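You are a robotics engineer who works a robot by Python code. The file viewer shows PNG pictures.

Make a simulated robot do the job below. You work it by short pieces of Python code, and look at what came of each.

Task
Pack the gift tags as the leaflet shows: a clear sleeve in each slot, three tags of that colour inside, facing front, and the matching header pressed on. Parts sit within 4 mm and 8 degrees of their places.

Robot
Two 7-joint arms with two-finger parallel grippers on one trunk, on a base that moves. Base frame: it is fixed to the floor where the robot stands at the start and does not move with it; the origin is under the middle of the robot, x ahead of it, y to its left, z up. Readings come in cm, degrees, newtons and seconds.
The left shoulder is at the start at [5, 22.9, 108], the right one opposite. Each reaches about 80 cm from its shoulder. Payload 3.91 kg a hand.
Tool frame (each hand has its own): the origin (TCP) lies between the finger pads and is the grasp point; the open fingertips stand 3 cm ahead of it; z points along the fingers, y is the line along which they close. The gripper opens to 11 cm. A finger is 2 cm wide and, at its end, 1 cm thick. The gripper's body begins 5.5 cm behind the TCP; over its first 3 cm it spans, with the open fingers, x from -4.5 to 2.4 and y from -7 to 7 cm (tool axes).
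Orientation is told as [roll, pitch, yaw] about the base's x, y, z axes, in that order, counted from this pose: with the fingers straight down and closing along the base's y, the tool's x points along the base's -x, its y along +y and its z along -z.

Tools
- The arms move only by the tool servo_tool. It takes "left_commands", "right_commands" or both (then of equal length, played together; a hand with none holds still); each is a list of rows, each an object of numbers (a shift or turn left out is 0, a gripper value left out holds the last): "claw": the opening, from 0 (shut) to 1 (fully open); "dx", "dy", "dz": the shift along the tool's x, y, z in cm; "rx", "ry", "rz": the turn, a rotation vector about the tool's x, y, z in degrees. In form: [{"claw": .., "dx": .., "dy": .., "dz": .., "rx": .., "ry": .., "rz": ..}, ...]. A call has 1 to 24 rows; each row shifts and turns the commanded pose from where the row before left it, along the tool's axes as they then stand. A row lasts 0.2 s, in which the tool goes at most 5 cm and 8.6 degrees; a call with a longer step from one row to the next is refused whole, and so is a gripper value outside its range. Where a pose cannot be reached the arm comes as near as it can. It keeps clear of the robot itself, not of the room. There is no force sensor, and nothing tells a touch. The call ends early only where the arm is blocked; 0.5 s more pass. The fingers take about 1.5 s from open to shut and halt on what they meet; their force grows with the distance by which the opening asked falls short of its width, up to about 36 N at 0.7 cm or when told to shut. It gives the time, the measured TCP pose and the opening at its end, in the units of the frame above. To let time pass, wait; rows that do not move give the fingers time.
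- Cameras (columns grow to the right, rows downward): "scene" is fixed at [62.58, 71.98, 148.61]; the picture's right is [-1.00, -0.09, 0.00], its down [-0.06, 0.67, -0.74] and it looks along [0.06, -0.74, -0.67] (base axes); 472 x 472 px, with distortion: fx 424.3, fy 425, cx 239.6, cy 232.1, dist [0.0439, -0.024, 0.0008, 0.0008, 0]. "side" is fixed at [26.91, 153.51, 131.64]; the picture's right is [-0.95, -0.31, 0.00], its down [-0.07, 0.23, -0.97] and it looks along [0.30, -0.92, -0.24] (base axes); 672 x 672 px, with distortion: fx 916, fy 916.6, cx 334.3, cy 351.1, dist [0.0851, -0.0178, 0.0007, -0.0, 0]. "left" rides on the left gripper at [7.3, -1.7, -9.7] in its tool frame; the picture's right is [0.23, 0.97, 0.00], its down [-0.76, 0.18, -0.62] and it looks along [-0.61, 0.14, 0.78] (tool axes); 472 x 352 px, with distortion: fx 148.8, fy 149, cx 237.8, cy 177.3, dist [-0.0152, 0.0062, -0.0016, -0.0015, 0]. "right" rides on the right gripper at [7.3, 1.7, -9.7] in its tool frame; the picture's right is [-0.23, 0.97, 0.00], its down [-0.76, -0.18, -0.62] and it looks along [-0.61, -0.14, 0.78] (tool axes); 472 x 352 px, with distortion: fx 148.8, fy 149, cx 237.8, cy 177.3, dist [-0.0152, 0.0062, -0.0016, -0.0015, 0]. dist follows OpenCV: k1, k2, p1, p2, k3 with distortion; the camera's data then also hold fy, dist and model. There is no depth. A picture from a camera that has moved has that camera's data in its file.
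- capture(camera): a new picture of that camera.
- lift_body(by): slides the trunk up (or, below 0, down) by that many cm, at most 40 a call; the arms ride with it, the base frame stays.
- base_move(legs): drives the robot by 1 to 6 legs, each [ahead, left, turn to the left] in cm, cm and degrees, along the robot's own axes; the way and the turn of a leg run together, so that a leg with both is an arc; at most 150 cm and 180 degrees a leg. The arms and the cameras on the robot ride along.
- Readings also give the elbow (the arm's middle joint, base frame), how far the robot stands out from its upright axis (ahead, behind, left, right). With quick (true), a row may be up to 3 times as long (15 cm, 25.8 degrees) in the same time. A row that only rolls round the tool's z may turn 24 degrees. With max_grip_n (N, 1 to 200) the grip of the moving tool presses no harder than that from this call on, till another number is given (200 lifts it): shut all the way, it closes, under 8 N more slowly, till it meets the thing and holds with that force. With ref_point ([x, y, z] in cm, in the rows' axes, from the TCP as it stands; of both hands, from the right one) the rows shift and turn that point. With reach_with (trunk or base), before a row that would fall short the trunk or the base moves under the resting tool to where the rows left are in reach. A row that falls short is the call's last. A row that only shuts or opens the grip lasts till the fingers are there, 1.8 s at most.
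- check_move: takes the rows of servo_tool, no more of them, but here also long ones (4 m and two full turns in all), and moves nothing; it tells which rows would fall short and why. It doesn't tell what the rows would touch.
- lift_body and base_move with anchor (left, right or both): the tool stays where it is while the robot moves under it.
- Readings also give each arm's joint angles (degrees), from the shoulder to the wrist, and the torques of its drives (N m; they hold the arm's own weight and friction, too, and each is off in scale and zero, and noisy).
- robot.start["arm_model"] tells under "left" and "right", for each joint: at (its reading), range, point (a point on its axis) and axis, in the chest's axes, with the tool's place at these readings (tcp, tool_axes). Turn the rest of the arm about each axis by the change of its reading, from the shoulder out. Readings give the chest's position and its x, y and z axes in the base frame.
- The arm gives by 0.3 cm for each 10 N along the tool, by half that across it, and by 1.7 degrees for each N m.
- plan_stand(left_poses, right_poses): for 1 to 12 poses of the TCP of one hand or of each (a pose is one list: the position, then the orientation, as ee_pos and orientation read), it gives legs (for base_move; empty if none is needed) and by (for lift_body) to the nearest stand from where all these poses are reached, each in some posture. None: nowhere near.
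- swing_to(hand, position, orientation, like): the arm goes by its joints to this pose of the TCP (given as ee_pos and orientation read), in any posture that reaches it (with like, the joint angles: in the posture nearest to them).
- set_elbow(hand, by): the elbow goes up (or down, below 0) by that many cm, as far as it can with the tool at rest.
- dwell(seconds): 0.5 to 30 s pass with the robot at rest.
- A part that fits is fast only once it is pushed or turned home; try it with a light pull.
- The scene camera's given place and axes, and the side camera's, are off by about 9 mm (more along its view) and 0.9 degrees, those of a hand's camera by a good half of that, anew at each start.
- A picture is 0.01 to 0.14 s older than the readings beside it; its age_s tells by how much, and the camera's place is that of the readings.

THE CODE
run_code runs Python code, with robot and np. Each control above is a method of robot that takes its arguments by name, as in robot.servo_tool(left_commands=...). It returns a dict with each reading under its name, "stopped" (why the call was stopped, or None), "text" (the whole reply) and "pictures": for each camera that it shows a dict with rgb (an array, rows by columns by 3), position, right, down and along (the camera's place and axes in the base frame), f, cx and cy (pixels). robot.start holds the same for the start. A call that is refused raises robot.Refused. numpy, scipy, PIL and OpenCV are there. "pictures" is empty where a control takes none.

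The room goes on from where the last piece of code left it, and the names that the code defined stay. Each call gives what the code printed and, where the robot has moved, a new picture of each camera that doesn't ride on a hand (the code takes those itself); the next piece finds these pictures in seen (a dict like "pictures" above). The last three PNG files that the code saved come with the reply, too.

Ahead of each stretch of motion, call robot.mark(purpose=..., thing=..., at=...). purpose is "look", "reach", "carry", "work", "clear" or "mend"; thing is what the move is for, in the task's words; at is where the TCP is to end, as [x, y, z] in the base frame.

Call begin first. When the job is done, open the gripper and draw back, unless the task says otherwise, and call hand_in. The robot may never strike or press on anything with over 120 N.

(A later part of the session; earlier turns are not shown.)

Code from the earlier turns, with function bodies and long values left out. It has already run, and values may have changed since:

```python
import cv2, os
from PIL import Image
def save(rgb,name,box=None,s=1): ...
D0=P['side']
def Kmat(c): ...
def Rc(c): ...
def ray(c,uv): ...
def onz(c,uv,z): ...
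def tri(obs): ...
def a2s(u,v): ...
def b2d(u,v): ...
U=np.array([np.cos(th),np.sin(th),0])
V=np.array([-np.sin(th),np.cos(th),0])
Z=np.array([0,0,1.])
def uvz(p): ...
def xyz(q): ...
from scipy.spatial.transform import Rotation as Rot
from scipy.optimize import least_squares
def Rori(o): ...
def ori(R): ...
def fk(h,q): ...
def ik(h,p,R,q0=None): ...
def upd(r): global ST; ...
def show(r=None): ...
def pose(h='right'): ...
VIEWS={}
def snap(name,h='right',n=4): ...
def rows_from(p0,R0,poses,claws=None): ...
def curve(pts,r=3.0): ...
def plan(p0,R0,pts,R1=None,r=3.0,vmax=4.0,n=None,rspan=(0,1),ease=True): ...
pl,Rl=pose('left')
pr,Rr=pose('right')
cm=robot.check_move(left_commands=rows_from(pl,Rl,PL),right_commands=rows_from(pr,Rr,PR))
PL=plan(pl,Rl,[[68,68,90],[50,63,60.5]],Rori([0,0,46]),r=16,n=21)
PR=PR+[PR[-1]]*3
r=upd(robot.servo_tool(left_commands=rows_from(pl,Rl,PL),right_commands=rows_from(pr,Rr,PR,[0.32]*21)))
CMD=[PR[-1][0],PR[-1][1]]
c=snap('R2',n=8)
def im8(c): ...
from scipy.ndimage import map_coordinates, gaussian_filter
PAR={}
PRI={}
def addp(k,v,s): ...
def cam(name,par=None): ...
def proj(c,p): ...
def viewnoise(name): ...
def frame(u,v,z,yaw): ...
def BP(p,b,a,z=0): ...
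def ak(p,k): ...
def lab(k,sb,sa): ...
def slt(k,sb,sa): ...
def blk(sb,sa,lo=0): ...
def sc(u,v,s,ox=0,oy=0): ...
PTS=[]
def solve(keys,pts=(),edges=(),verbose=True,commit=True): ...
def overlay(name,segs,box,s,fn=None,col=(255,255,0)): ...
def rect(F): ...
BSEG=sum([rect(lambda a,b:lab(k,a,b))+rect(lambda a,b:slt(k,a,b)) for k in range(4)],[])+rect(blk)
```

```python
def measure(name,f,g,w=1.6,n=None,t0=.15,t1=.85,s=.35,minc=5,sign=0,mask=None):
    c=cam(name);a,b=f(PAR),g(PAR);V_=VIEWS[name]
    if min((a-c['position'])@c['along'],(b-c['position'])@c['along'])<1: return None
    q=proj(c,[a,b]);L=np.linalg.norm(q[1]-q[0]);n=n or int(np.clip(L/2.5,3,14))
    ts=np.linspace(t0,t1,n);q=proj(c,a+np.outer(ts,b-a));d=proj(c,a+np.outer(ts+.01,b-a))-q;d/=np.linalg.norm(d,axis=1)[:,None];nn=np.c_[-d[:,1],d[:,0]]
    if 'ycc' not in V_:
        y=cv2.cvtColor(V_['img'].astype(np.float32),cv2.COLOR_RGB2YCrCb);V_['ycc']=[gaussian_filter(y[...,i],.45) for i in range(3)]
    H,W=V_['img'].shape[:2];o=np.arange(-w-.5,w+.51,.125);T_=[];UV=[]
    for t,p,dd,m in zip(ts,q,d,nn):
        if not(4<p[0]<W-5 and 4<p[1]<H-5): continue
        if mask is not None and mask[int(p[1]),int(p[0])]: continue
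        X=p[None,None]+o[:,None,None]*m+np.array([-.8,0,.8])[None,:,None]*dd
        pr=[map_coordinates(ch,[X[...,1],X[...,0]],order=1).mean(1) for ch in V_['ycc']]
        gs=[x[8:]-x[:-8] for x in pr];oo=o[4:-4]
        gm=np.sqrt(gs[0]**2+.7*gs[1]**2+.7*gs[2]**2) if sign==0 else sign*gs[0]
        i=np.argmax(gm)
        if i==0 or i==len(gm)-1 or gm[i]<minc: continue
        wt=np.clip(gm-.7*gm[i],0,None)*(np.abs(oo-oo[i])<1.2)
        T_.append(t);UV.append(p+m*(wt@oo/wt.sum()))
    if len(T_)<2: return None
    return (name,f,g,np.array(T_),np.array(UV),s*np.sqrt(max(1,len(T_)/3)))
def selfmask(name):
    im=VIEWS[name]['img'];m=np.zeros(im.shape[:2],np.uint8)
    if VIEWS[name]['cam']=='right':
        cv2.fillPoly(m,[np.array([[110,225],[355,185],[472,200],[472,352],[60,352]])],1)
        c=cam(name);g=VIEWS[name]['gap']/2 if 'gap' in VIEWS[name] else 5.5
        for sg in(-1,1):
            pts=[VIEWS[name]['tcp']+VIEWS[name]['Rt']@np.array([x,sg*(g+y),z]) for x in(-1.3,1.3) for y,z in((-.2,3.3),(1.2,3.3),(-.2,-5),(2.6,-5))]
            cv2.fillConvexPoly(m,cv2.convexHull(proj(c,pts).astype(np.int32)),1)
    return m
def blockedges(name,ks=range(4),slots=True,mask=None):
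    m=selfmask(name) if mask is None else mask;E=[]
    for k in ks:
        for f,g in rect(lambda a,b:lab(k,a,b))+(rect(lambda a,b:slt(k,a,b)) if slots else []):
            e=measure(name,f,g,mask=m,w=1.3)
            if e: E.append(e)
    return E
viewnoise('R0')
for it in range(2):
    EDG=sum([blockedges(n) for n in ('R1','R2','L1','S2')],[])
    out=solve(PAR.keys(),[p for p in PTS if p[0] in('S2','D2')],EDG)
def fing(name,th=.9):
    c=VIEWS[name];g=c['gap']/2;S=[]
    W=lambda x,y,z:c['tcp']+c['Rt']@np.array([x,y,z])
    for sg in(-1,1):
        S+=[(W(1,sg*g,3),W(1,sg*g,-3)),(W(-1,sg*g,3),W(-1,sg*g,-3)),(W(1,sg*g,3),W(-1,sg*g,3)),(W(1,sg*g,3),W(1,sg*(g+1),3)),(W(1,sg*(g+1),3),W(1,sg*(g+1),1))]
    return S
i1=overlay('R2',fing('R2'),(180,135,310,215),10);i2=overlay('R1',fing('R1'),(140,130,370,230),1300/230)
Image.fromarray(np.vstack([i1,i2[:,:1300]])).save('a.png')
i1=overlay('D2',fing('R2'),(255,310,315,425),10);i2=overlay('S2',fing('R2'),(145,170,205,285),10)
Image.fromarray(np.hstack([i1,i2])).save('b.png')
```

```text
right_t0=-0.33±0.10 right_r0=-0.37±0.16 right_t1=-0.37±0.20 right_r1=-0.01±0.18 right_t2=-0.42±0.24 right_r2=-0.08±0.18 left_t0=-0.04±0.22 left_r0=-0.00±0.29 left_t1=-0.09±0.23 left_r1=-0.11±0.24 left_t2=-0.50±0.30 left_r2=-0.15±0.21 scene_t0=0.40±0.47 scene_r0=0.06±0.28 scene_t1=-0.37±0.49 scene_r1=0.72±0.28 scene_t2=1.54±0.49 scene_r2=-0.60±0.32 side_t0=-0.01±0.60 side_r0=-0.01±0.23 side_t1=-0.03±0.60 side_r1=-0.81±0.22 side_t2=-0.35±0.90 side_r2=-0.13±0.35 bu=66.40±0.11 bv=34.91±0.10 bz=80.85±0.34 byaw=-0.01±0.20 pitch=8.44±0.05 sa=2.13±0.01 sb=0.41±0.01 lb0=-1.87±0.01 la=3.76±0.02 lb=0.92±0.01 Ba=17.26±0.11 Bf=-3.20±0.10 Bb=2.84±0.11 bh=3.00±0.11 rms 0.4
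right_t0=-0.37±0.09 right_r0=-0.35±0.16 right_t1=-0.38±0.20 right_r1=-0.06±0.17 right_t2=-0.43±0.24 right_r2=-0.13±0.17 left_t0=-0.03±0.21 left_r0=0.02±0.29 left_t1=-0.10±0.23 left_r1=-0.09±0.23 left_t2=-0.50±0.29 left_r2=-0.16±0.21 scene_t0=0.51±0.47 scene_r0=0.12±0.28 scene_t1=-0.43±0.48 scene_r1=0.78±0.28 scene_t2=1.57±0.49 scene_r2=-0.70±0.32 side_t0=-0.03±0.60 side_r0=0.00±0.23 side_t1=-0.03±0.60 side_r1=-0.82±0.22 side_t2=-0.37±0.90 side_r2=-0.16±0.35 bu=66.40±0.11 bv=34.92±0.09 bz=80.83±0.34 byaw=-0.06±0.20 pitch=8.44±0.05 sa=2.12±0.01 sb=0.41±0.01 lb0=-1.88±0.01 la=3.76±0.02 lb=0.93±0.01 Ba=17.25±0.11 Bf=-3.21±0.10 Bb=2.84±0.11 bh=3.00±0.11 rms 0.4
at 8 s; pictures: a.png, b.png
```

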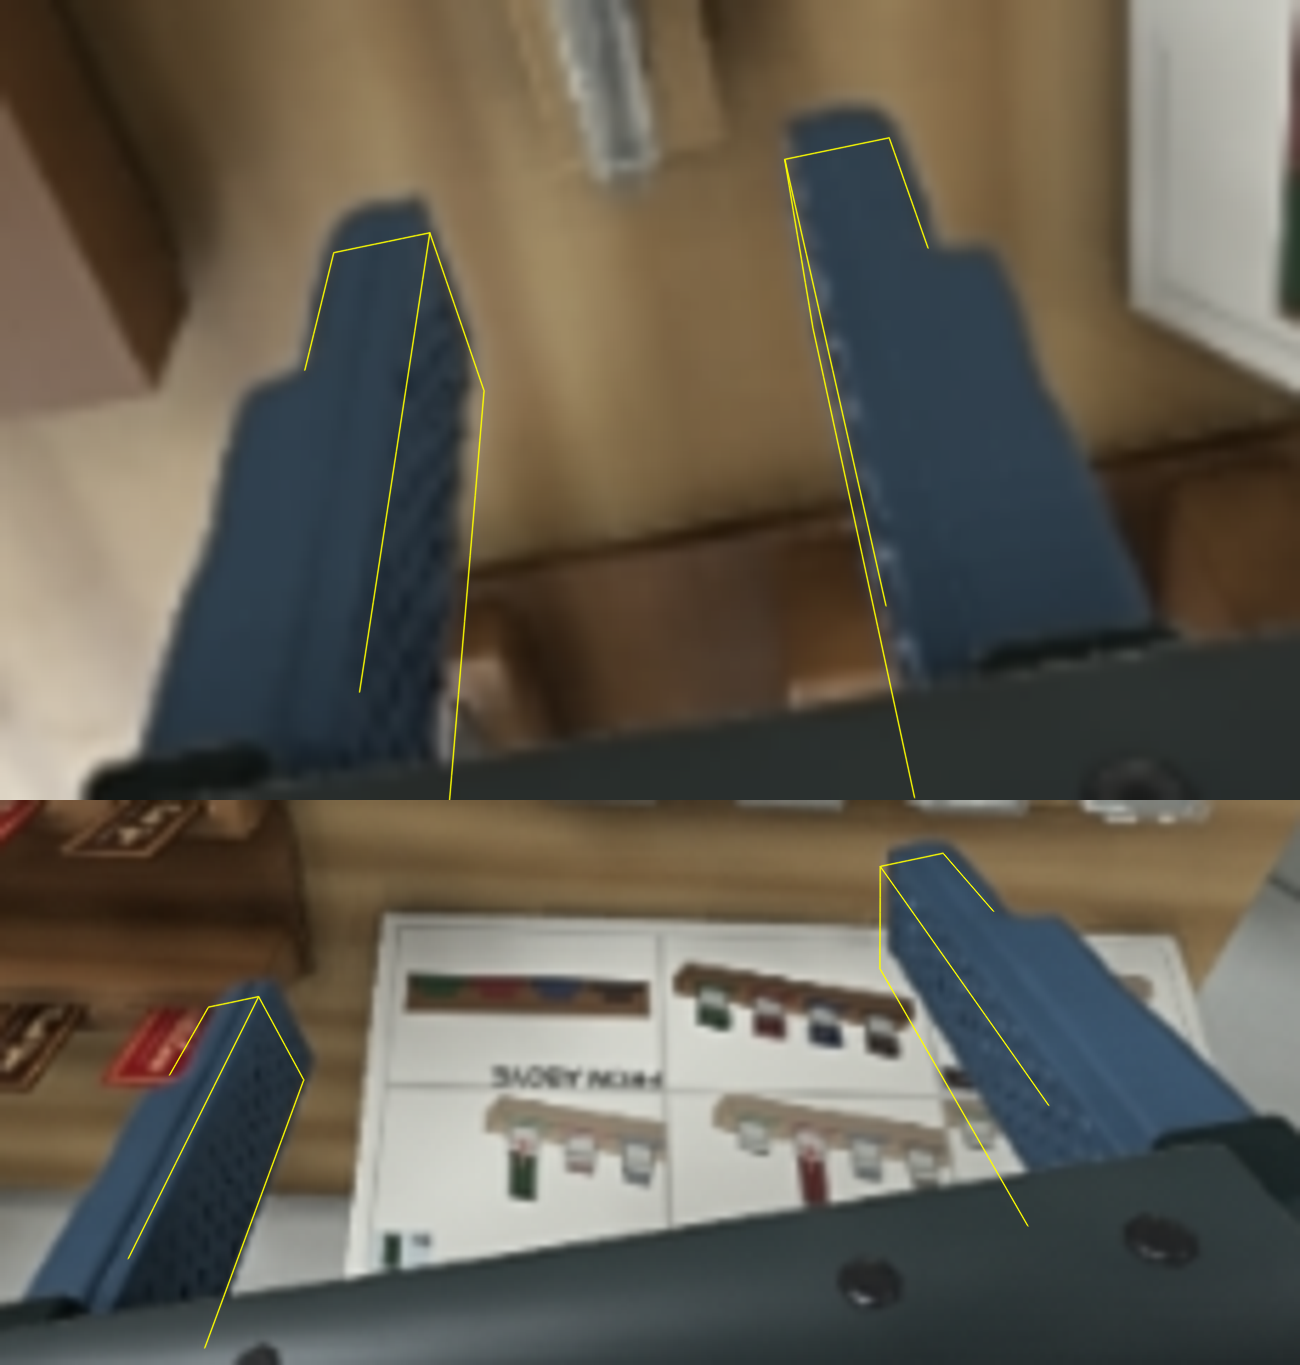

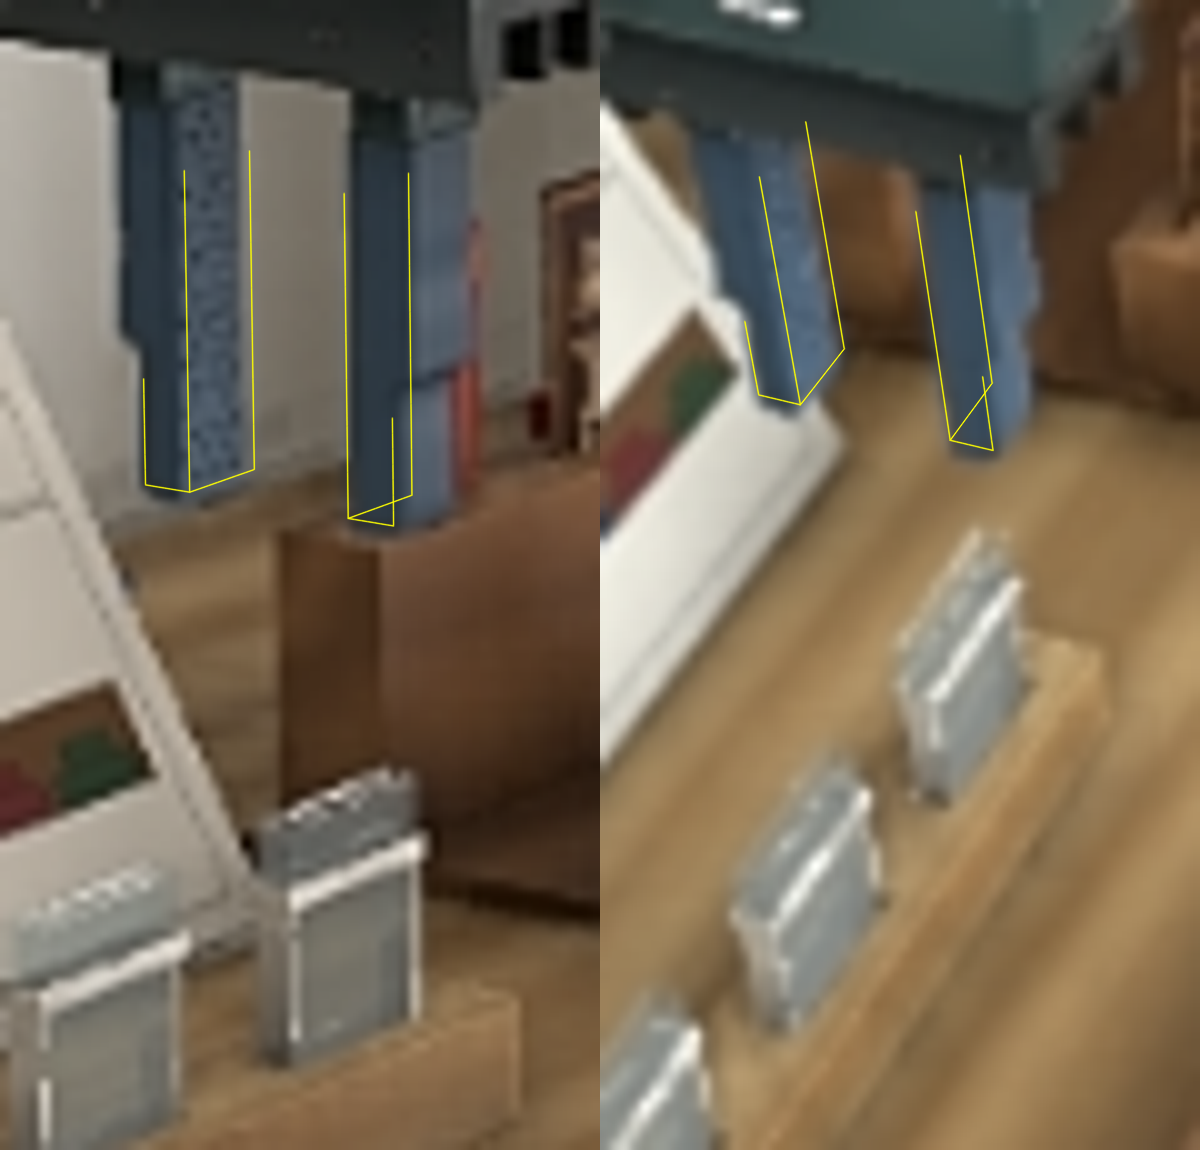

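```python
addp('fw',1,.06);addp('ft',3,.06);addp('fg',0,.04);addp('fth',1,.15)
def FP(name,sx,sg,yo,z):
    c=VIEWS[name]
    return lambda p:c['tcp']+c['Rt']@np.array([sx*p['fw'],sg*(c['gap']/2+p['fg']+yo*p['fth']),p['ft']-z])
def fingedges(name,view=None,w=2.5):
    E=[];view=view or name;g=VIEWS[name]['gap']/2
    if view==name:
        L=[]
        for sg in(-1,1):
            L+=[(FP(name,1,sg,0,0),FP(name,1,sg,.75,0),w+2),(FP(name,1,sg,1,.5),FP(name,1,sg,1,1.9),w)]
            if sg<0 or g>2.5: L+=[(FP(name,1,sg,0,0),FP(name,-1,sg,0,0),w),(FP(name,-1,sg,0,0),FP(name,-1,sg,0,2.5),w)]
    else:
        L=[(FP(name,-1,1,0,0),FP(name,-1,1,0,3.5),1.6),(FP(name,1,-1,0,0),FP(name,1,-1,0,3.5),1.6),(FP(name,1,1,1,.3),FP(name,1,1,1,2),1.6),(FP(name,1,1,0,0),FP(name,-1,1,0,0),1.8),(FP(name,1,-1,1,0),FP(name,-1,-1,1,0),1.8),(FP(name,1,-1,0,0),FP(name,1,-1,1,0),2)]
    for f,g_,ww in L:
        e=measure(view,f,g_,w=ww,s=.4)
        if e:E.append(e)
    return E
for it in range(3):
    EDG=sum([blockedges(n) for n in ('R1','R2','L1','S2')],[])
    FE=fingedges('R1')+fingedges('R2')+fingedges('R2','D2')+fingedges('R2','S2')
    out=solve(PAR.keys(),[p for p in PTS if p[0] in('S2','D2')],EDG+FE,verbose=it==2)
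print([np.round(o.mean()*e[5],2) for o,e in zip(out[-len(FE):],FE)])
save(im8(VIEWS['D2']),'a.png',(180,380,315,475),10)
i1=np.array(Image.fromarray(im8(VIEWS['R1'])).crop((225,105,365,145)).resize((1400,400),Image.BICUBIC))
i2=np.array(Image.fromarray(im8(VIEWS['L1'])).crop((90,70,230,150)).resize((1400,800),Image.BICUBIC))
Image.fromarray(np.vstack([i1,i2])).save('b.png')
```

```text
right_t0=-0.49±0.04 right_r0=-0.66±0.10 right_t1=0.11±0.06 right_r1=-0.22±0.10 right_t2=-0.71±0.08 right_r2=-0.04±0.10 left_t0=-0.00±0.18 left_r0=-0.01±0.28 left_t1=0.07±0.18 left_r1=-0.17±0.21 left_t2=-1.02±0.19 left_r2=0.04±0.17 scene_t0=0.47±0.33 scene_r0=-0.08±0.21 scene_t1=-0.48±0.34 scene_r1=0.68±0.19 scene_t2=1.24±0.34 scene_r2=-0.41±0.16 side_t0=-0.05±0.54 side_r0=-0.07±0.18 side_t1=-0.13±0.53 side_r1=-0.85±0.19 side_t2=-0.13±0.75 side_r2=0.00±0.25 bu=66.30±0.05 bv=34.76±0.05 bz=81.15±0.09 byaw=0.16±0.12 pitch=8.48±0.03 sa=2.13±0.01 sb=0.41±0.01 lb0=-1.88±0.01 la=3.78±0.01 lb=0.93±0.01 Ba=17.34±0.09 Bf=-3.16±0.09 Bb=2.85±0.10 bh=3.02±0.10 fw=0.96±0.02 ft=3.02±0.06 fg=0.08±0.02 fth=0.96±0.02 rms 0.47
[np.float64(0.04), np.float64(0.69), np.float64(-0.29), np.float64(-0.24), np.float64(0.09), np.float64(0.1), np.float64(-0.0), np.float64(-0.18), np.float64(0.13), np.float64(-0.04), np.float64(0.15), np.float64(0.29), np.float64(-0.04), np.float64(-0.19), np.float64(-0.28), np.float64(0.23), np.float64(0.06), np.float64(-0.01), np.float64(-0.09), np.float64(-0.03), np.float64(0.05), np.float64(-0.12), np.float64(0.18), np.float64(0.14), np.float64(-0.29), np.float64(-0.1)]
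at 8 s; pictures: a.png, b.png
```

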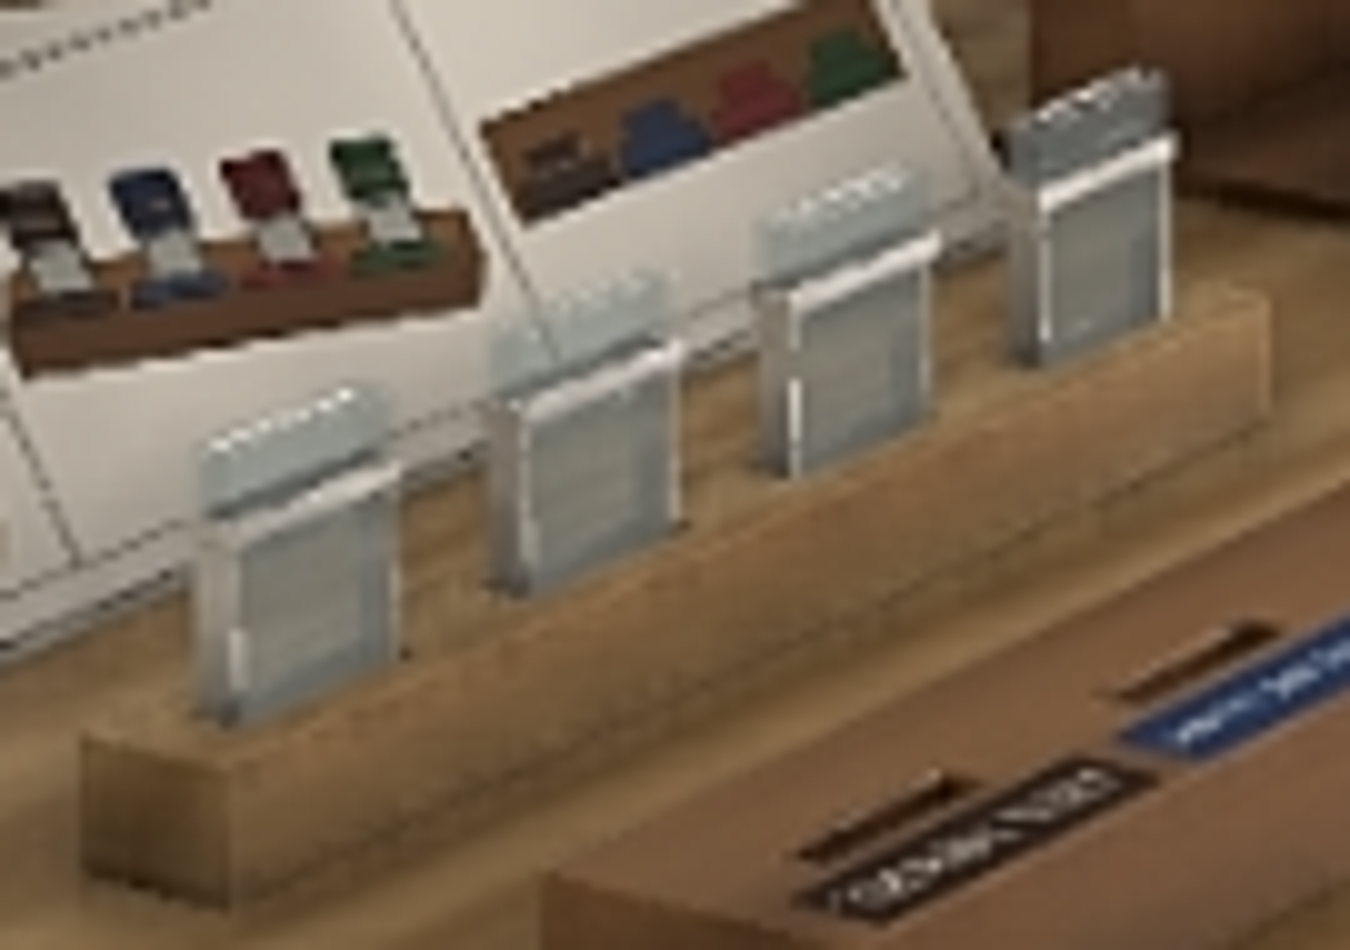

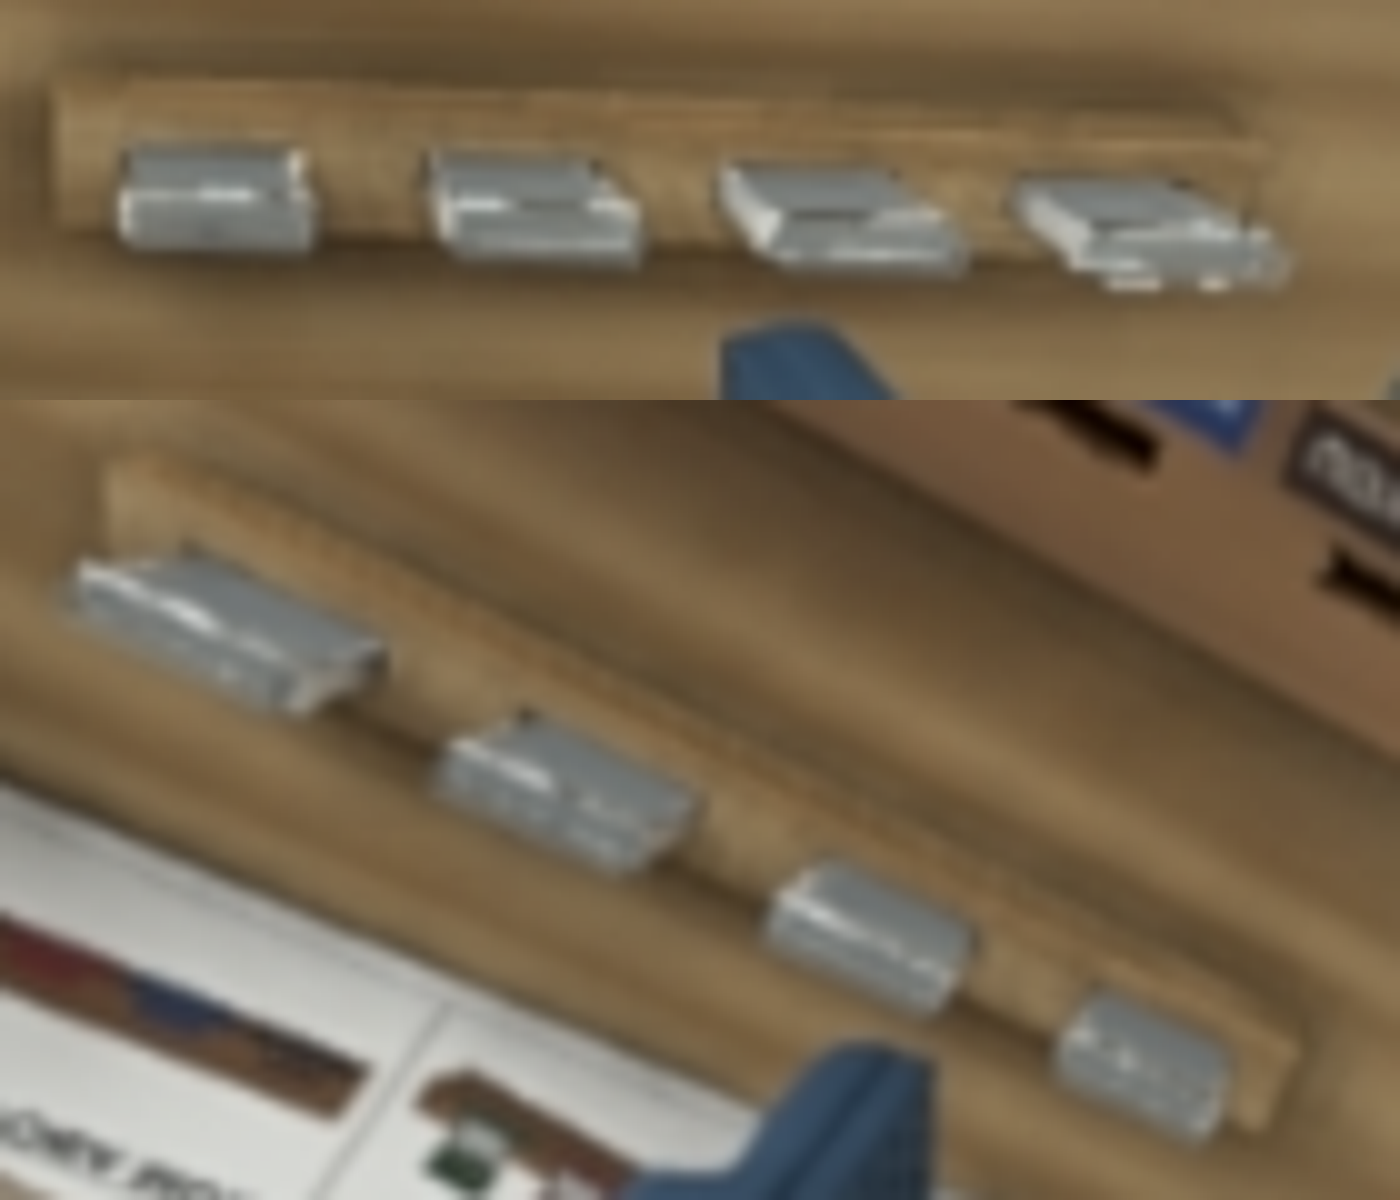

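```python
for k,v,s in (('ru',79,2),('rv',35,2),('rz',80.3,1),('ryaw',0,2),('rp',7,1),('wa',1.95,.4),('wb',.35,.2),('hr',3.2,1),('lipb',.55,.3),('lipa',2.05,.4),('hf',4.3,1),('Ra',14,1),('Rb',1.4,.5),('rh',2.2,.5)): addp(k,v,s)
for k in range(4): addp(f'sdu{k}',0,.04);addp(f'sdv{k}',0,.06)
def RP(p,b,a,z=0):
    o,M=frame(p['ru'],p['rv'],p['rz'],p['ryaw']);return o+np.array([b,a,z])@M
def slocal(p,kind,sa):
    return {'fb':(-p['wb'],sa*p['wa'],0),'bb':(p['wb'],sa*p['wa'],0),'lip':(-p['lipb'],sa*p['lipa'],p['hr']),'br':(p['wb'],sa*p['lipa'],p['hr']),'flap':(p['wb'],sa*p['wa'],p['hf'])}[kind]
def slv(k,kind,sa):
    def f(p):
        b,a,z=slocal(p,kind,sa);return RP(p,b+p[f'sdu{k}'],a+(1.5-k)*p['rp']+p[f'sdv{k}'],z)
    return f
def rk(sb,sa,lo=0): return lambda p:RP(p,sb*p['Rb'],sa*p['Ra'],-lo*p['rh'])
SP=[]
for f,uv in [(slv(0,'fb',1),(238,725)),(slv(0,'fb',-1),(400,660)),(slv(0,'bb',1),(198,715)),(slv(0,'lip',1),(234,533)),(slv(0,'lip',-1),(404,464)),(slv(0,'br',1),(192,520)),(slv(0,'flap',1),(197,445)),(slv(3,'fb',1),(1043,368)),(slv(3,'fb',-1),(1171,318)),(slv(3,'bb',1),(1012,358)),(slv(3,'lip',1),(1042,192)),(slv(3,'lip',-1),(1177,137)),(slv(3,'flap',1),(1010,126)),(slv(2,'lip',-1),(943,235)),(slv(2,'br',1),(753,287)),(slv(1,'lip',-1),(686,340)),(rk(-1,1),(233,768)),(rk(1,1),(82,737)),(rk(-1,-1),(1270,298)),(rk(-1,1,1),(233,908)),(rk(1,1,1),(82,875))]: SP.append(('D2',f,sc(*uv,10,180,380),.6))
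for f,uv in [(slv(2,'lip',1),(200,436)),(slv(2,'lip',-1),(289,799)),(slv(2,'br',1),(272,420)),(slv(3,'lip',1),(341,993)),(slv(3,'lip',-1),(399,1224)),(slv(3,'br',1),(398,985)),(slv(3,'fb',1),(353,935)),(slv(3,'bb',1),(392,927)),(slv(1,'fb',-1),(163,160)),(slv(1,'bb',-1),(216,145)),(slv(1,'lip',-1),(112,92)),(rk(1,-1),(500,1190))]: SP.append(('R2',f,sc(*uv,8,190,0),.5))
for k,(a,b,c_,d) in {3:((127,152),(303,154),(125,248),(312,248)),2:((434,157),(600,163),(452,260),(640,263)),1:((722,168),(893,173),(780,270),(968,272)),0:((1015,180),(1188,185),(1105,285),(1290,283))}.items():
    SP+=[('R1',slv(k,'fb',-1),sc(*a,10,225,105),.6),('R1',slv(k,'fb',1),sc(*b,10,225,105),.6),('R1',slv(k,'flap',-1),sc(*c_,10,225,105),.6),('R1',slv(k,'flap',1),sc(*d,10,225,105),.6)]
for f,uv in [(slv(3,'lip',-1),(78,562)),(slv(3,'fb',1),(385,648)),(slv(3,'flap',1),(285,712)),(slv(0,'flap',1),(1197,1143)),(slv(0,'fb',1),(1232,1055)),(rk(-1,1),(1302,1052)),(rk(1,1),(1258,1132))]: SP.append(('L1',f,sc(uv[0],uv[1]-400,10,90,70),.7))
FIXP=[p for p in PTS if p[0] in('S2','D2')]
out=solve(PAR.keys(),FIXP+SP,EDG+FE)
def slvsegs(F): return [(F('lip',1),F('lip',-1)),(F('flap',1),F('flap',-1)),(F('fb',1),F('fb',-1))]+[(F(a,s),F(b,s)) for s in(-1,1) for a,b in(('fb','lip'),('bb','flap'),('lip','br'),('fb','bb'))]
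SS=sum([slvsegs(lambda a,b:slv(k,a,b)) for k in range(4)],[])+rect(rk)
i1=overlay('R2',SS,(190,0,270,165),7);i2=overlay('S2',SS,(105,215,200,345),1155/130)
Image.fromarray(np.hstack([i1,i2[:1155]])).save('a.png')
for k in range(4): print(uvz(RP(PAR,PAR[f'sdu{k}'],(1.5-k)*PAR['rp']+PAR[f'sdv{k}'])),uvz(BP(PAR,0,ak(PAR,k))))
```

```text
right_t0=-0.48±0.04 right_r0=-0.59±0.09 right_t1=0.09±0.05 right_r1=-0.18±0.10 right_t2=-0.68±0.08 right_r2=-0.03±0.10 left_t0=-0.11±0.17 left_r0=-0.05±0.26 left_t1=0.08±0.17 left_r1=-0.18±0.20 left_t2=-0.93±0.17 left_r2=0.01±0.17 scene_t0=0.30±0.32 scene_r0=-0.09±0.21 scene_t1=-0.49±0.34 scene_r1=0.61±0.19 scene_t2=1.53±0.31 scene_r2=-0.40±0.15 side_t0=0.04±0.50 side_r0=-0.00±0.16 side_t1=-0.30±0.47 side_r1=-0.81±0.17 side_t2=-0.05±0.68 side_r2=-0.09±0.18 bu=66.34±0.05 bv=34.72±0.05 bz=81.20±0.08 byaw=0.12±0.12 pitch=8.46±0.02 sa=2.12±0.01 sb=0.41±0.01 lb0=-1.88±0.01 la=3.77±0.01 lb=0.93±0.01 Ba=17.30±0.09 Bf=-3.14±0.08 Bb=2.86±0.10 bh=3.07±0.10 fw=0.96±0.02 ft=3.02±0.06 fg=0.07±0.02 fth=0.96±0.02 ru=79.28±0.04 rv=34.75±0.05 rz=80.41±0.09 ryaw=0.24±0.20 rp=7.43±0.04 wa=2.14±0.03 wb=0.38±0.02 hr=3.42±0.06 lipb=0.47±0.03 lipa=2.17±0.02 hf=4.57±0.08 Ra=14.86±0.08 Rb=1.52±0.05 rh=2.37±0.09 sdu0=-0.01±0.03 sdv0=0.01±0.05 sdu1=0.01±0.03 sdv1=-0.02±0.04 sdu2=0.01±0.03 sdv2=-0.00±0.04 sdu3=0.00±0.03 sdv3=0.01±0.05 rms 0.48
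[79.23 45.91 80.41] [66.32 47.41 81.2 ]
[79.28 38.45 80.41] [66.33 38.95 81.2 ]
[79.31 31.03 80.41] [66.35 30.49 81.2 ]
[79.33 23.61 80.41] [66.37 22.03 81.2 ]
at 8 s; pictures: a.png
```

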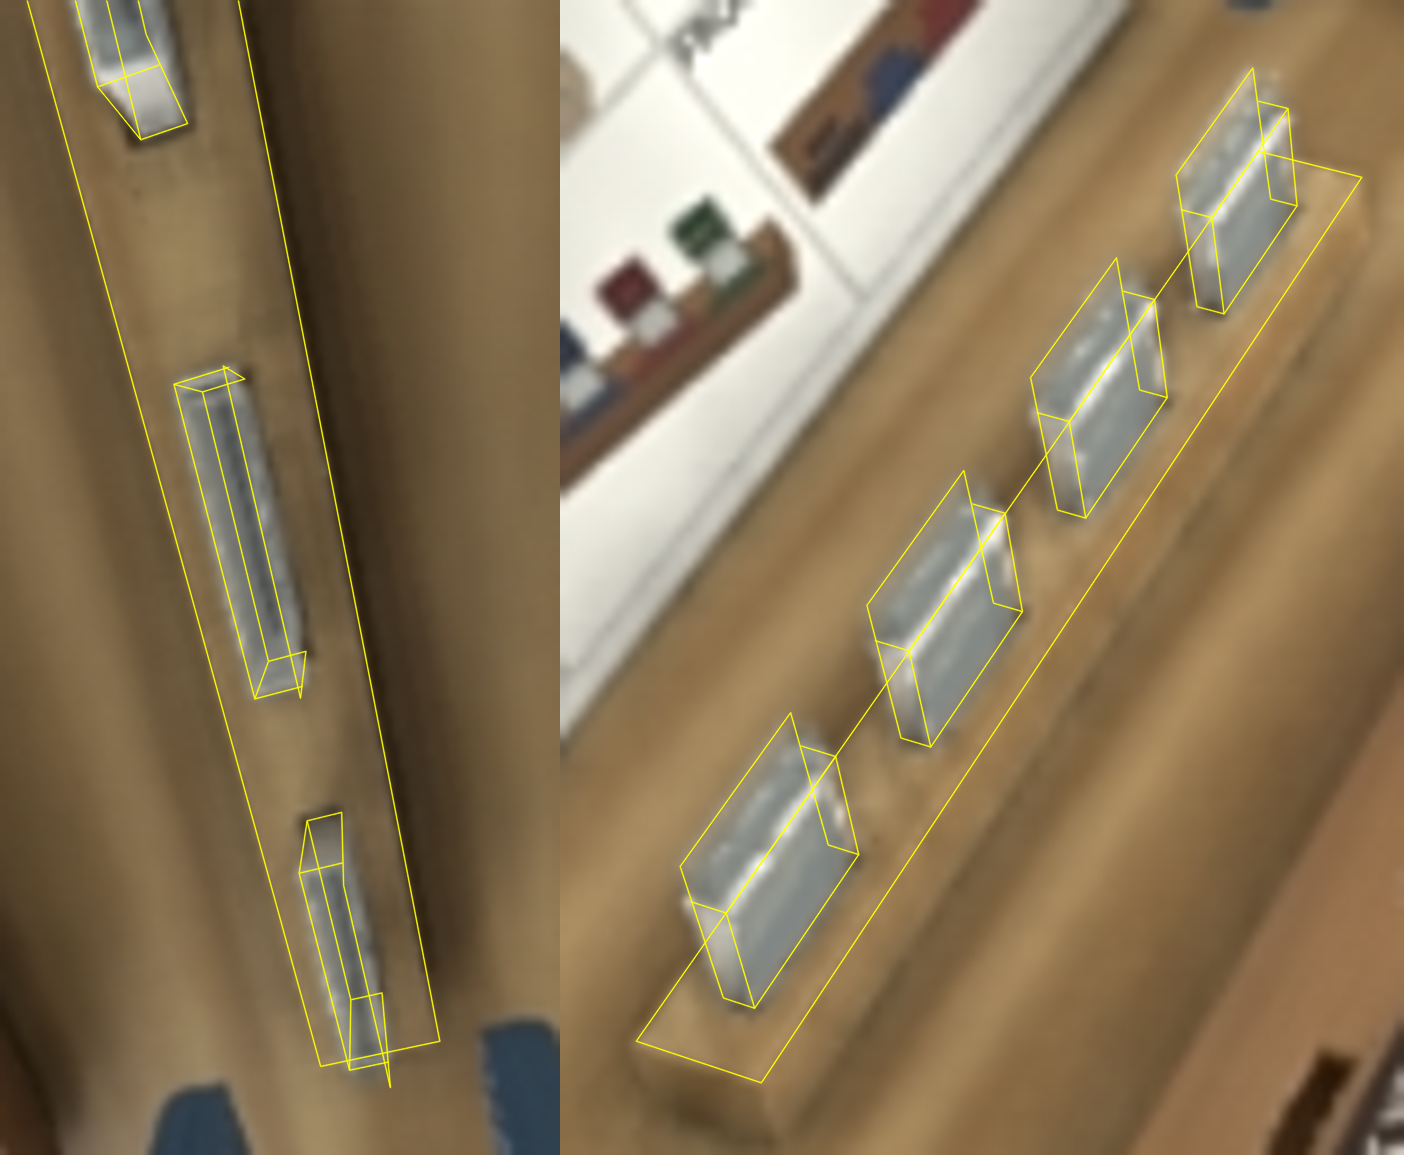

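```python
LOG=[]
def RY(y,rx=0,ry=0): return Rot.from_rotvec(np.radians(rx)*U+np.radians(ry)*V).as_matrix()@Rori([0,0,-105.6+y])
def run(poses,claws=None,**kw):
    global CMD
    if claws is not None and np.isscalar(claws): claws=[claws]*len(poses)
    rows=rows_from(CMD[0],CMD[1],poses,claws)
    r=upd(robot.servo_tool(right_commands=rows,**kw));CMD=[poses[-1][0],poses[-1][1]]
    p,R=pose();e=uvz(p-CMD[0]);er=uvz(Rot.from_matrix(R@CMD[1].T).as_rotvec(degrees=True));LOG.append((uvz(p),e,er))
    print(f"t={r['time_s']} stop={r['stopped']} uvz={uvz(p)} err={e} rot={er} gap={r['right_finger_gap']} chestz={r['chest position'][2]}")
    return r
def go(pts,R=None,claw=None,mark=None,hold=0,grip=None,**kw):
    W=[xyz(np.array(p,float)) for p in pts]
    if mark: robot.mark(purpose=mark[0],thing=mark[1],at=[round(float(x),2) for x in W[-1]])
    ps=plan(CMD[0],CMD[1],W,R,**kw);ps+=[ps[-1]]*hold
    return run(ps,claw,**({'max_grip_n':grip} if grip else {}))
def grip(c,force=None,mark=None):
    if mark: robot.mark(purpose=mark[0],thing=mark[1],at=[round(float(x),2) for x in CMD[0]])
    return run([(CMD[0],CMD[1])],[c],**({'max_grip_n':force} if force else {}))
go([[79.28,23.6,90],[79.28,23.6,85.3]],RY(0.2),claw=.22,mark=('reach','clear sleeve'),vmax=2.2)
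snap('R3',n=8);viewnoise('R3')
overlay('R3',SS+BSEG,(60,0,310,200),6,'a.png');
```

```text
t=9.4 stop=None uvz=[79.5  23.61 85.14] err=[ 0.22  0.01 -0.16] rot=[-0.1 -0.  -0.1] gap=2.46 chestz=107.95
at 9 s; pictures: scene, side, a.png
```

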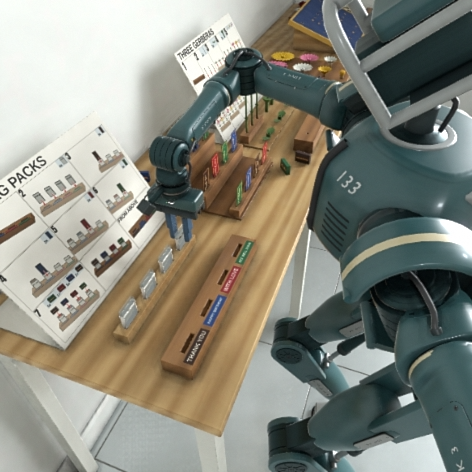

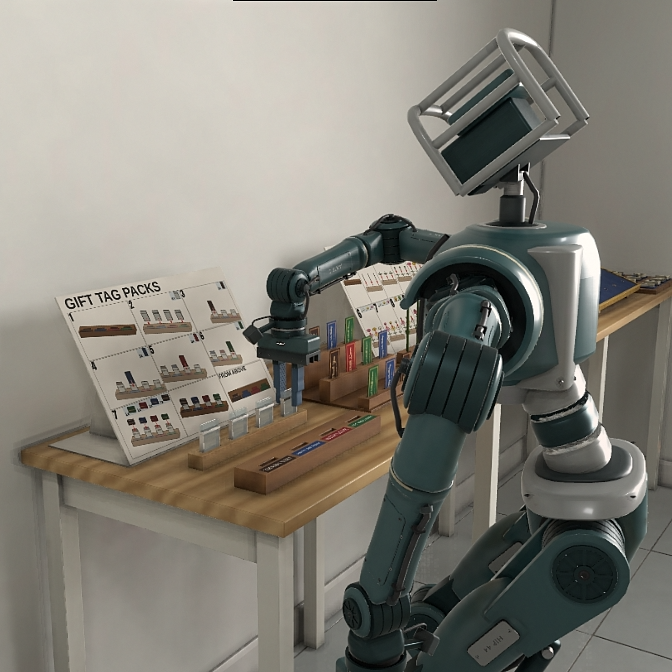

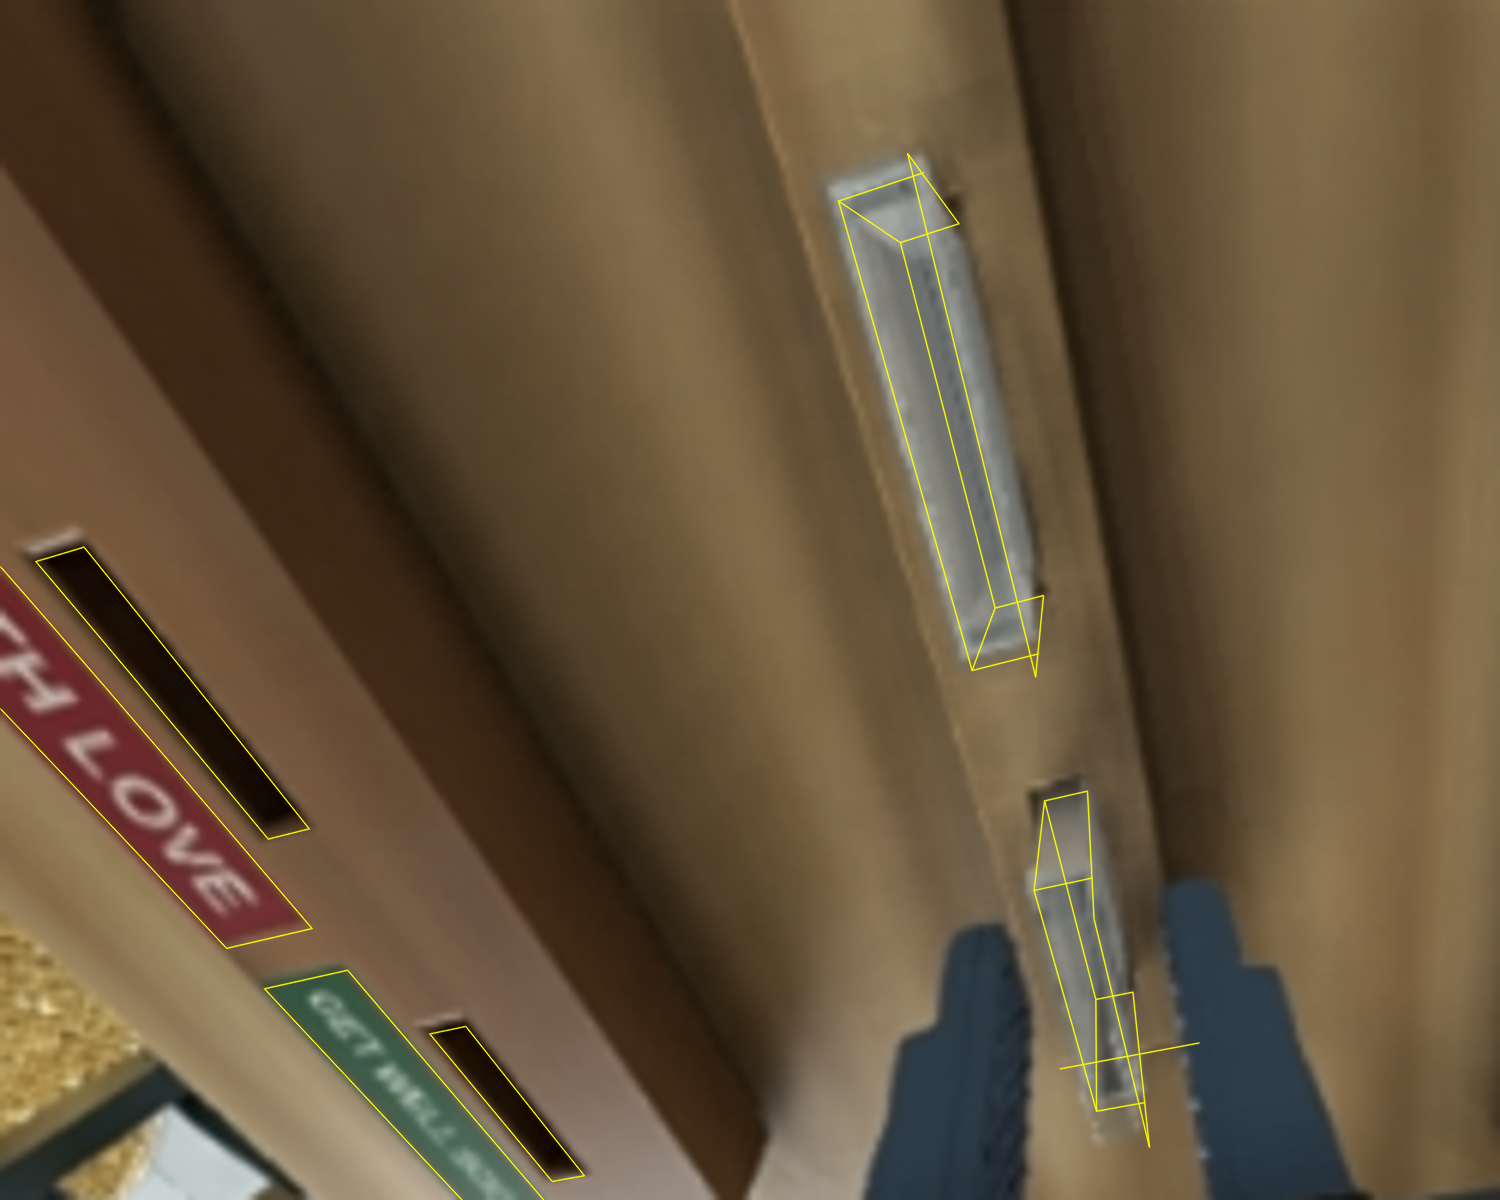

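```python
def viewnoise(name):
    for i in range(3): addp(f'{name}_t{i}',0,.07);addp(f'{name}_r{i}',0,.08)
for n in ('R0','R1','R2','R3','L1'): viewnoise(n)
PAR['R3_t1']=.1
for it in range(3):
    EDG=sum([blockedges(n) for n in ('R1','R2','R3','L1','S2')],[])
    FE=fingedges('R1')+fingedges('R2')+fingedges('R3')+fingedges('R2','D2')+fingedges('R2','S2')
    out=solve(PAR.keys(),FIXP+SP,EDG+FE,verbose=it==2)
def truepose(name):
    c=VIEWS[name];c1=cam(name);p=dict(PAR)
    for i in range(3): p[f'{name}_t{i}']=0;p[f'{name}_r{i}']=0
    c0=cam(name,p);dR=Rc(c1).T@Rc(c0)
    return c1['position']+dR@(c['tcp']-c0['position']),dR@c['Rt']
for n in('R1','R2','R3'): print(n,uvz(VIEWS[n]['tcp']),uvz(truepose(n)[0]))
i1=overlay('R3',[],(190,18,245,118),12);i2=overlay('R3',[],(205,120,272,200),15)
Image.fromarray(np.hstack([i1,i2])).save('a.png')
```

```text
right_t0=-0.46±0.05 right_r0=-0.59±0.08 right_t1=0.08±0.06 right_r1=-0.30±0.10 right_t2=-0.75±0.08 right_r2=-0.08±0.10 left_t0=0.05±0.17 left_r0=0.00±0.26 left_t1=0.14±0.17 left_r1=-0.21±0.20 left_t2=-1.05±0.18 left_r2=0.01±0.17 scene_t0=0.73±0.31 scene_r0=-0.16±0.20 scene_t1=-0.28±0.33 scene_r1=0.84±0.18 scene_t2=0.94±0.27 scene_r2=-0.62±0.15 side_t0=0.14±0.50 side_r0=-0.12±0.16 side_t1=0.04±0.46 side_r1=-0.79±0.17 side_t2=-1.12±0.64 side_r2=-0.25±0.18 bu=66.32±0.04 bv=34.82±0.04 bz=81.06±0.08 byaw=0.14±0.12 pitch=8.51±0.02 sa=2.14±0.01 sb=0.42±0.01 lb0=-1.90±0.01 la=3.80±0.01 lb=0.94±0.01 Ba=17.41±0.08 Bf=-3.18±0.08 Bb=2.87±0.10 bh=3.05±0.10 fw=0.96±0.02 ft=3.02±0.06 fg=0.09±0.02 fth=0.97±0.02 ru=79.32±0.04 rv=34.83±0.05 rz=80.34±0.09 ryaw=0.23±0.20 rp=7.47±0.04 wa=2.15±0.03 wb=0.39±0.02 hr=3.44±0.06 lipb=0.47±0.03 lipa=2.18±0.02 hf=4.59±0.08 Ra=14.96±0.07 Rb=1.53±0.05 rh=2.38±0.09 sdu0=-0.01±0.03 sdv0=0.02±0.05 sdu1=0.01±0.03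 sdv1=-0.03±0.04 sdu2=0.01±0.03 sdv2=-0.01±0.04 sdu3=-0.00±0.03 sdv3=0.01±0.05 rms 0.5
R1 [ 75.67  21.87 107.31] [ 75.64  21.7  107.35]
R2 [79.67 24.32 93.62] [79.73 24.28 93.6 ]
R3 [79.5  23.61 85.14] [79.6  23.59 85.13]
at 9 s; pictures: a.png
```

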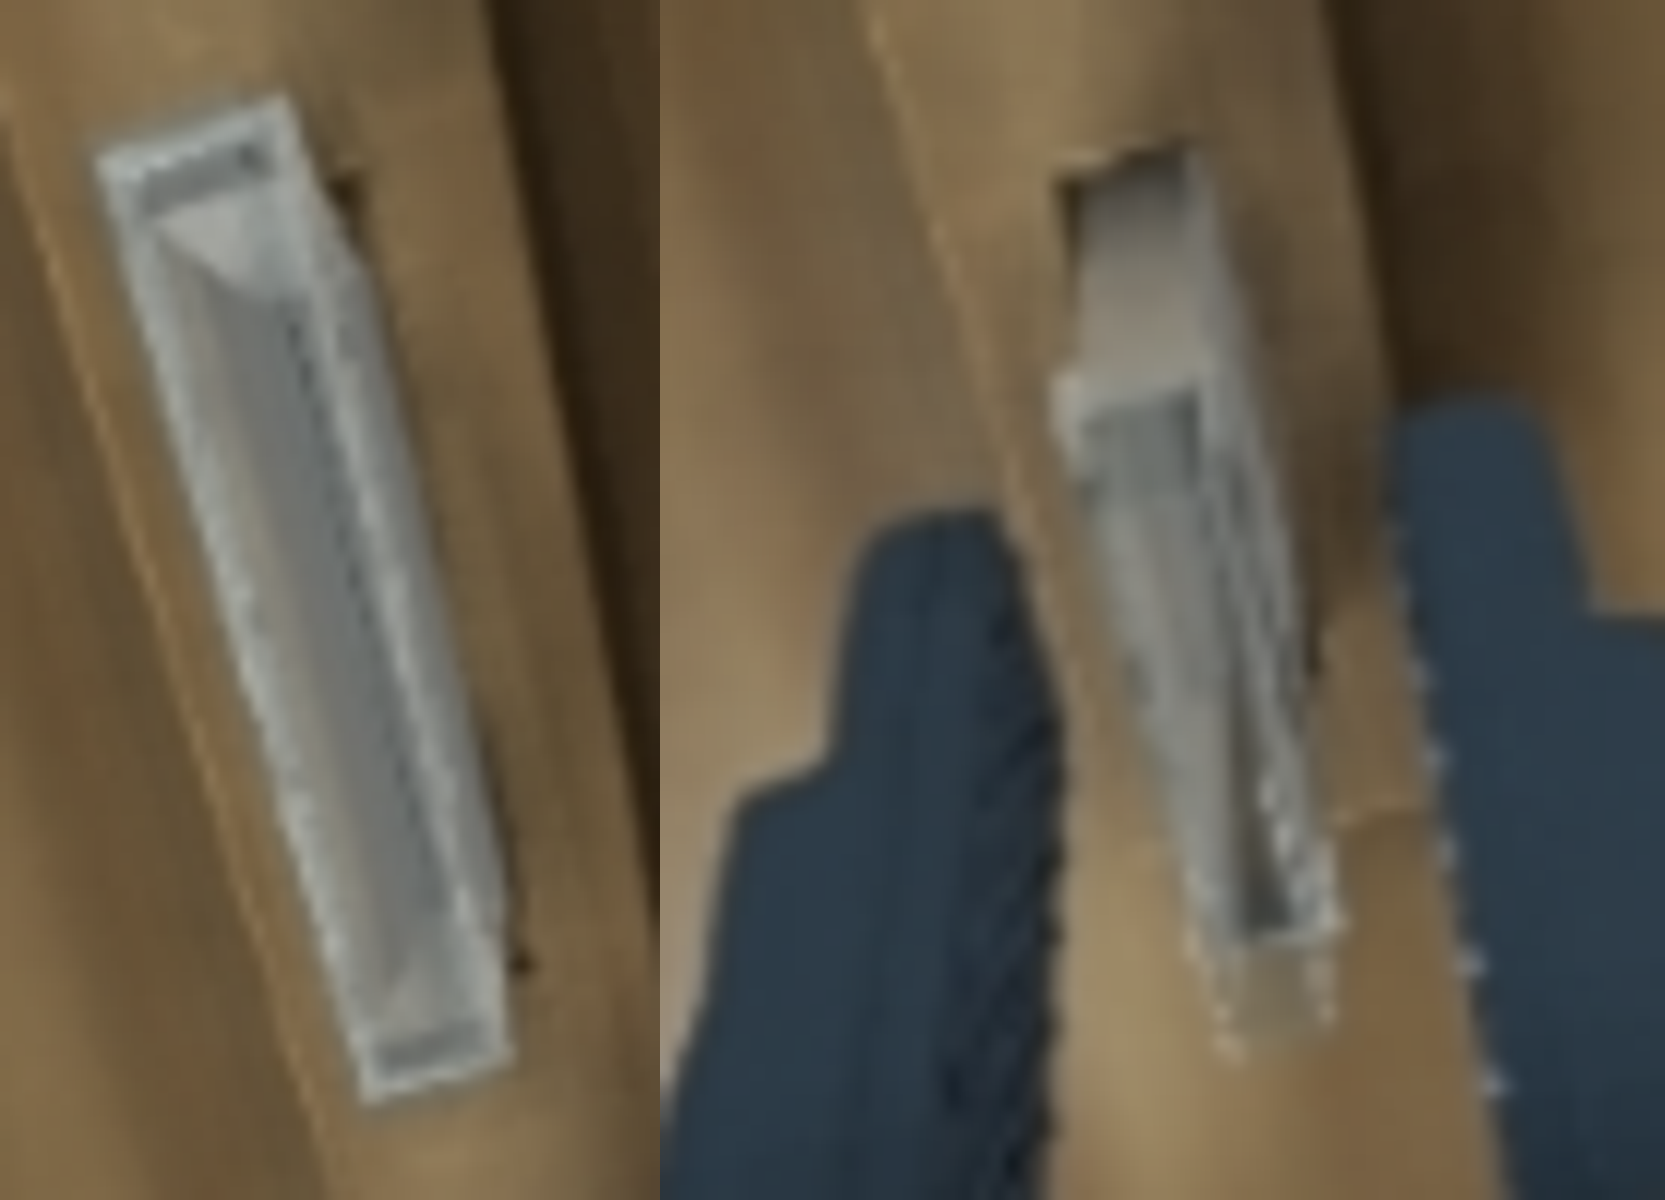

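```python
CMD=list(truepose('R3'))
robot.mark(purpose='reach',thing='clear sleeve',at=[float(x) for x in xyz([79.27,23.63,85.2])])
T1=(xyz([79.27,23.63,85.15]),RY(.2))
run([T1,T1,T1],[.16,.12,0],max_grip_n=14)
snap('R4',n=8);viewnoise('R4')
def locate(name,ks=range(4),extra=(),mask=None,ws=(3,1.5,1.3),slots=True):
    keys=[f'{name}_{a}{i}' for a in 'tr' for i in range(3)]
    if keys[0] not in PAR: viewnoise(name)
    m=selfmask(name) if mask is None else mask
    for w in ws:
        E=[]
        for k in ks:
            for f,g in rect(lambda a,b:lab(k,a,b))+(rect(lambda a,b:slt(k,a,b)) if slots else []):
                e=measure(name,f,g,mask=m,w=w)
                if e:E.append(e)
        if not E: print('no edges');return truepose(name)
        out=solve(keys,(),E+list(extra),verbose=False)
    VIEWS[name]['E']=E;p,R=truepose(name)
    print(name,'read',uvz(VIEWS[name]['tcp']),'vis',uvz(p),'rot',uvz(Rot.from_matrix(R@RY(0).T).as_rotvec(degrees=True)),'n',len(E),'rms',np.sqrt(np.mean(np.concatenate(out)**2)).round(2))
    return p,R
locate('R4')
i1=overlay('R4',[],(205,120,272,200),12);i2=overlay('R4',SS,(205,120,272,200),12)
Image.fromarray(np.hstack([i1,i2])).save('a.png')
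```

```text
t=10.6 stop=None uvz=[79.08 23.58 85.42] err=[-0.19 -0.05  0.27] rot=[-0.1 -0.1 -0.2] gap=0.83 chestz=107.95
R4 read [79.08 23.58 85.42] vis [79.19 23.57 85.51] rot [-0.1  -0.16  0.05] n 18 rms 0.65
at 11 s; pictures: scene, side, a.png
```

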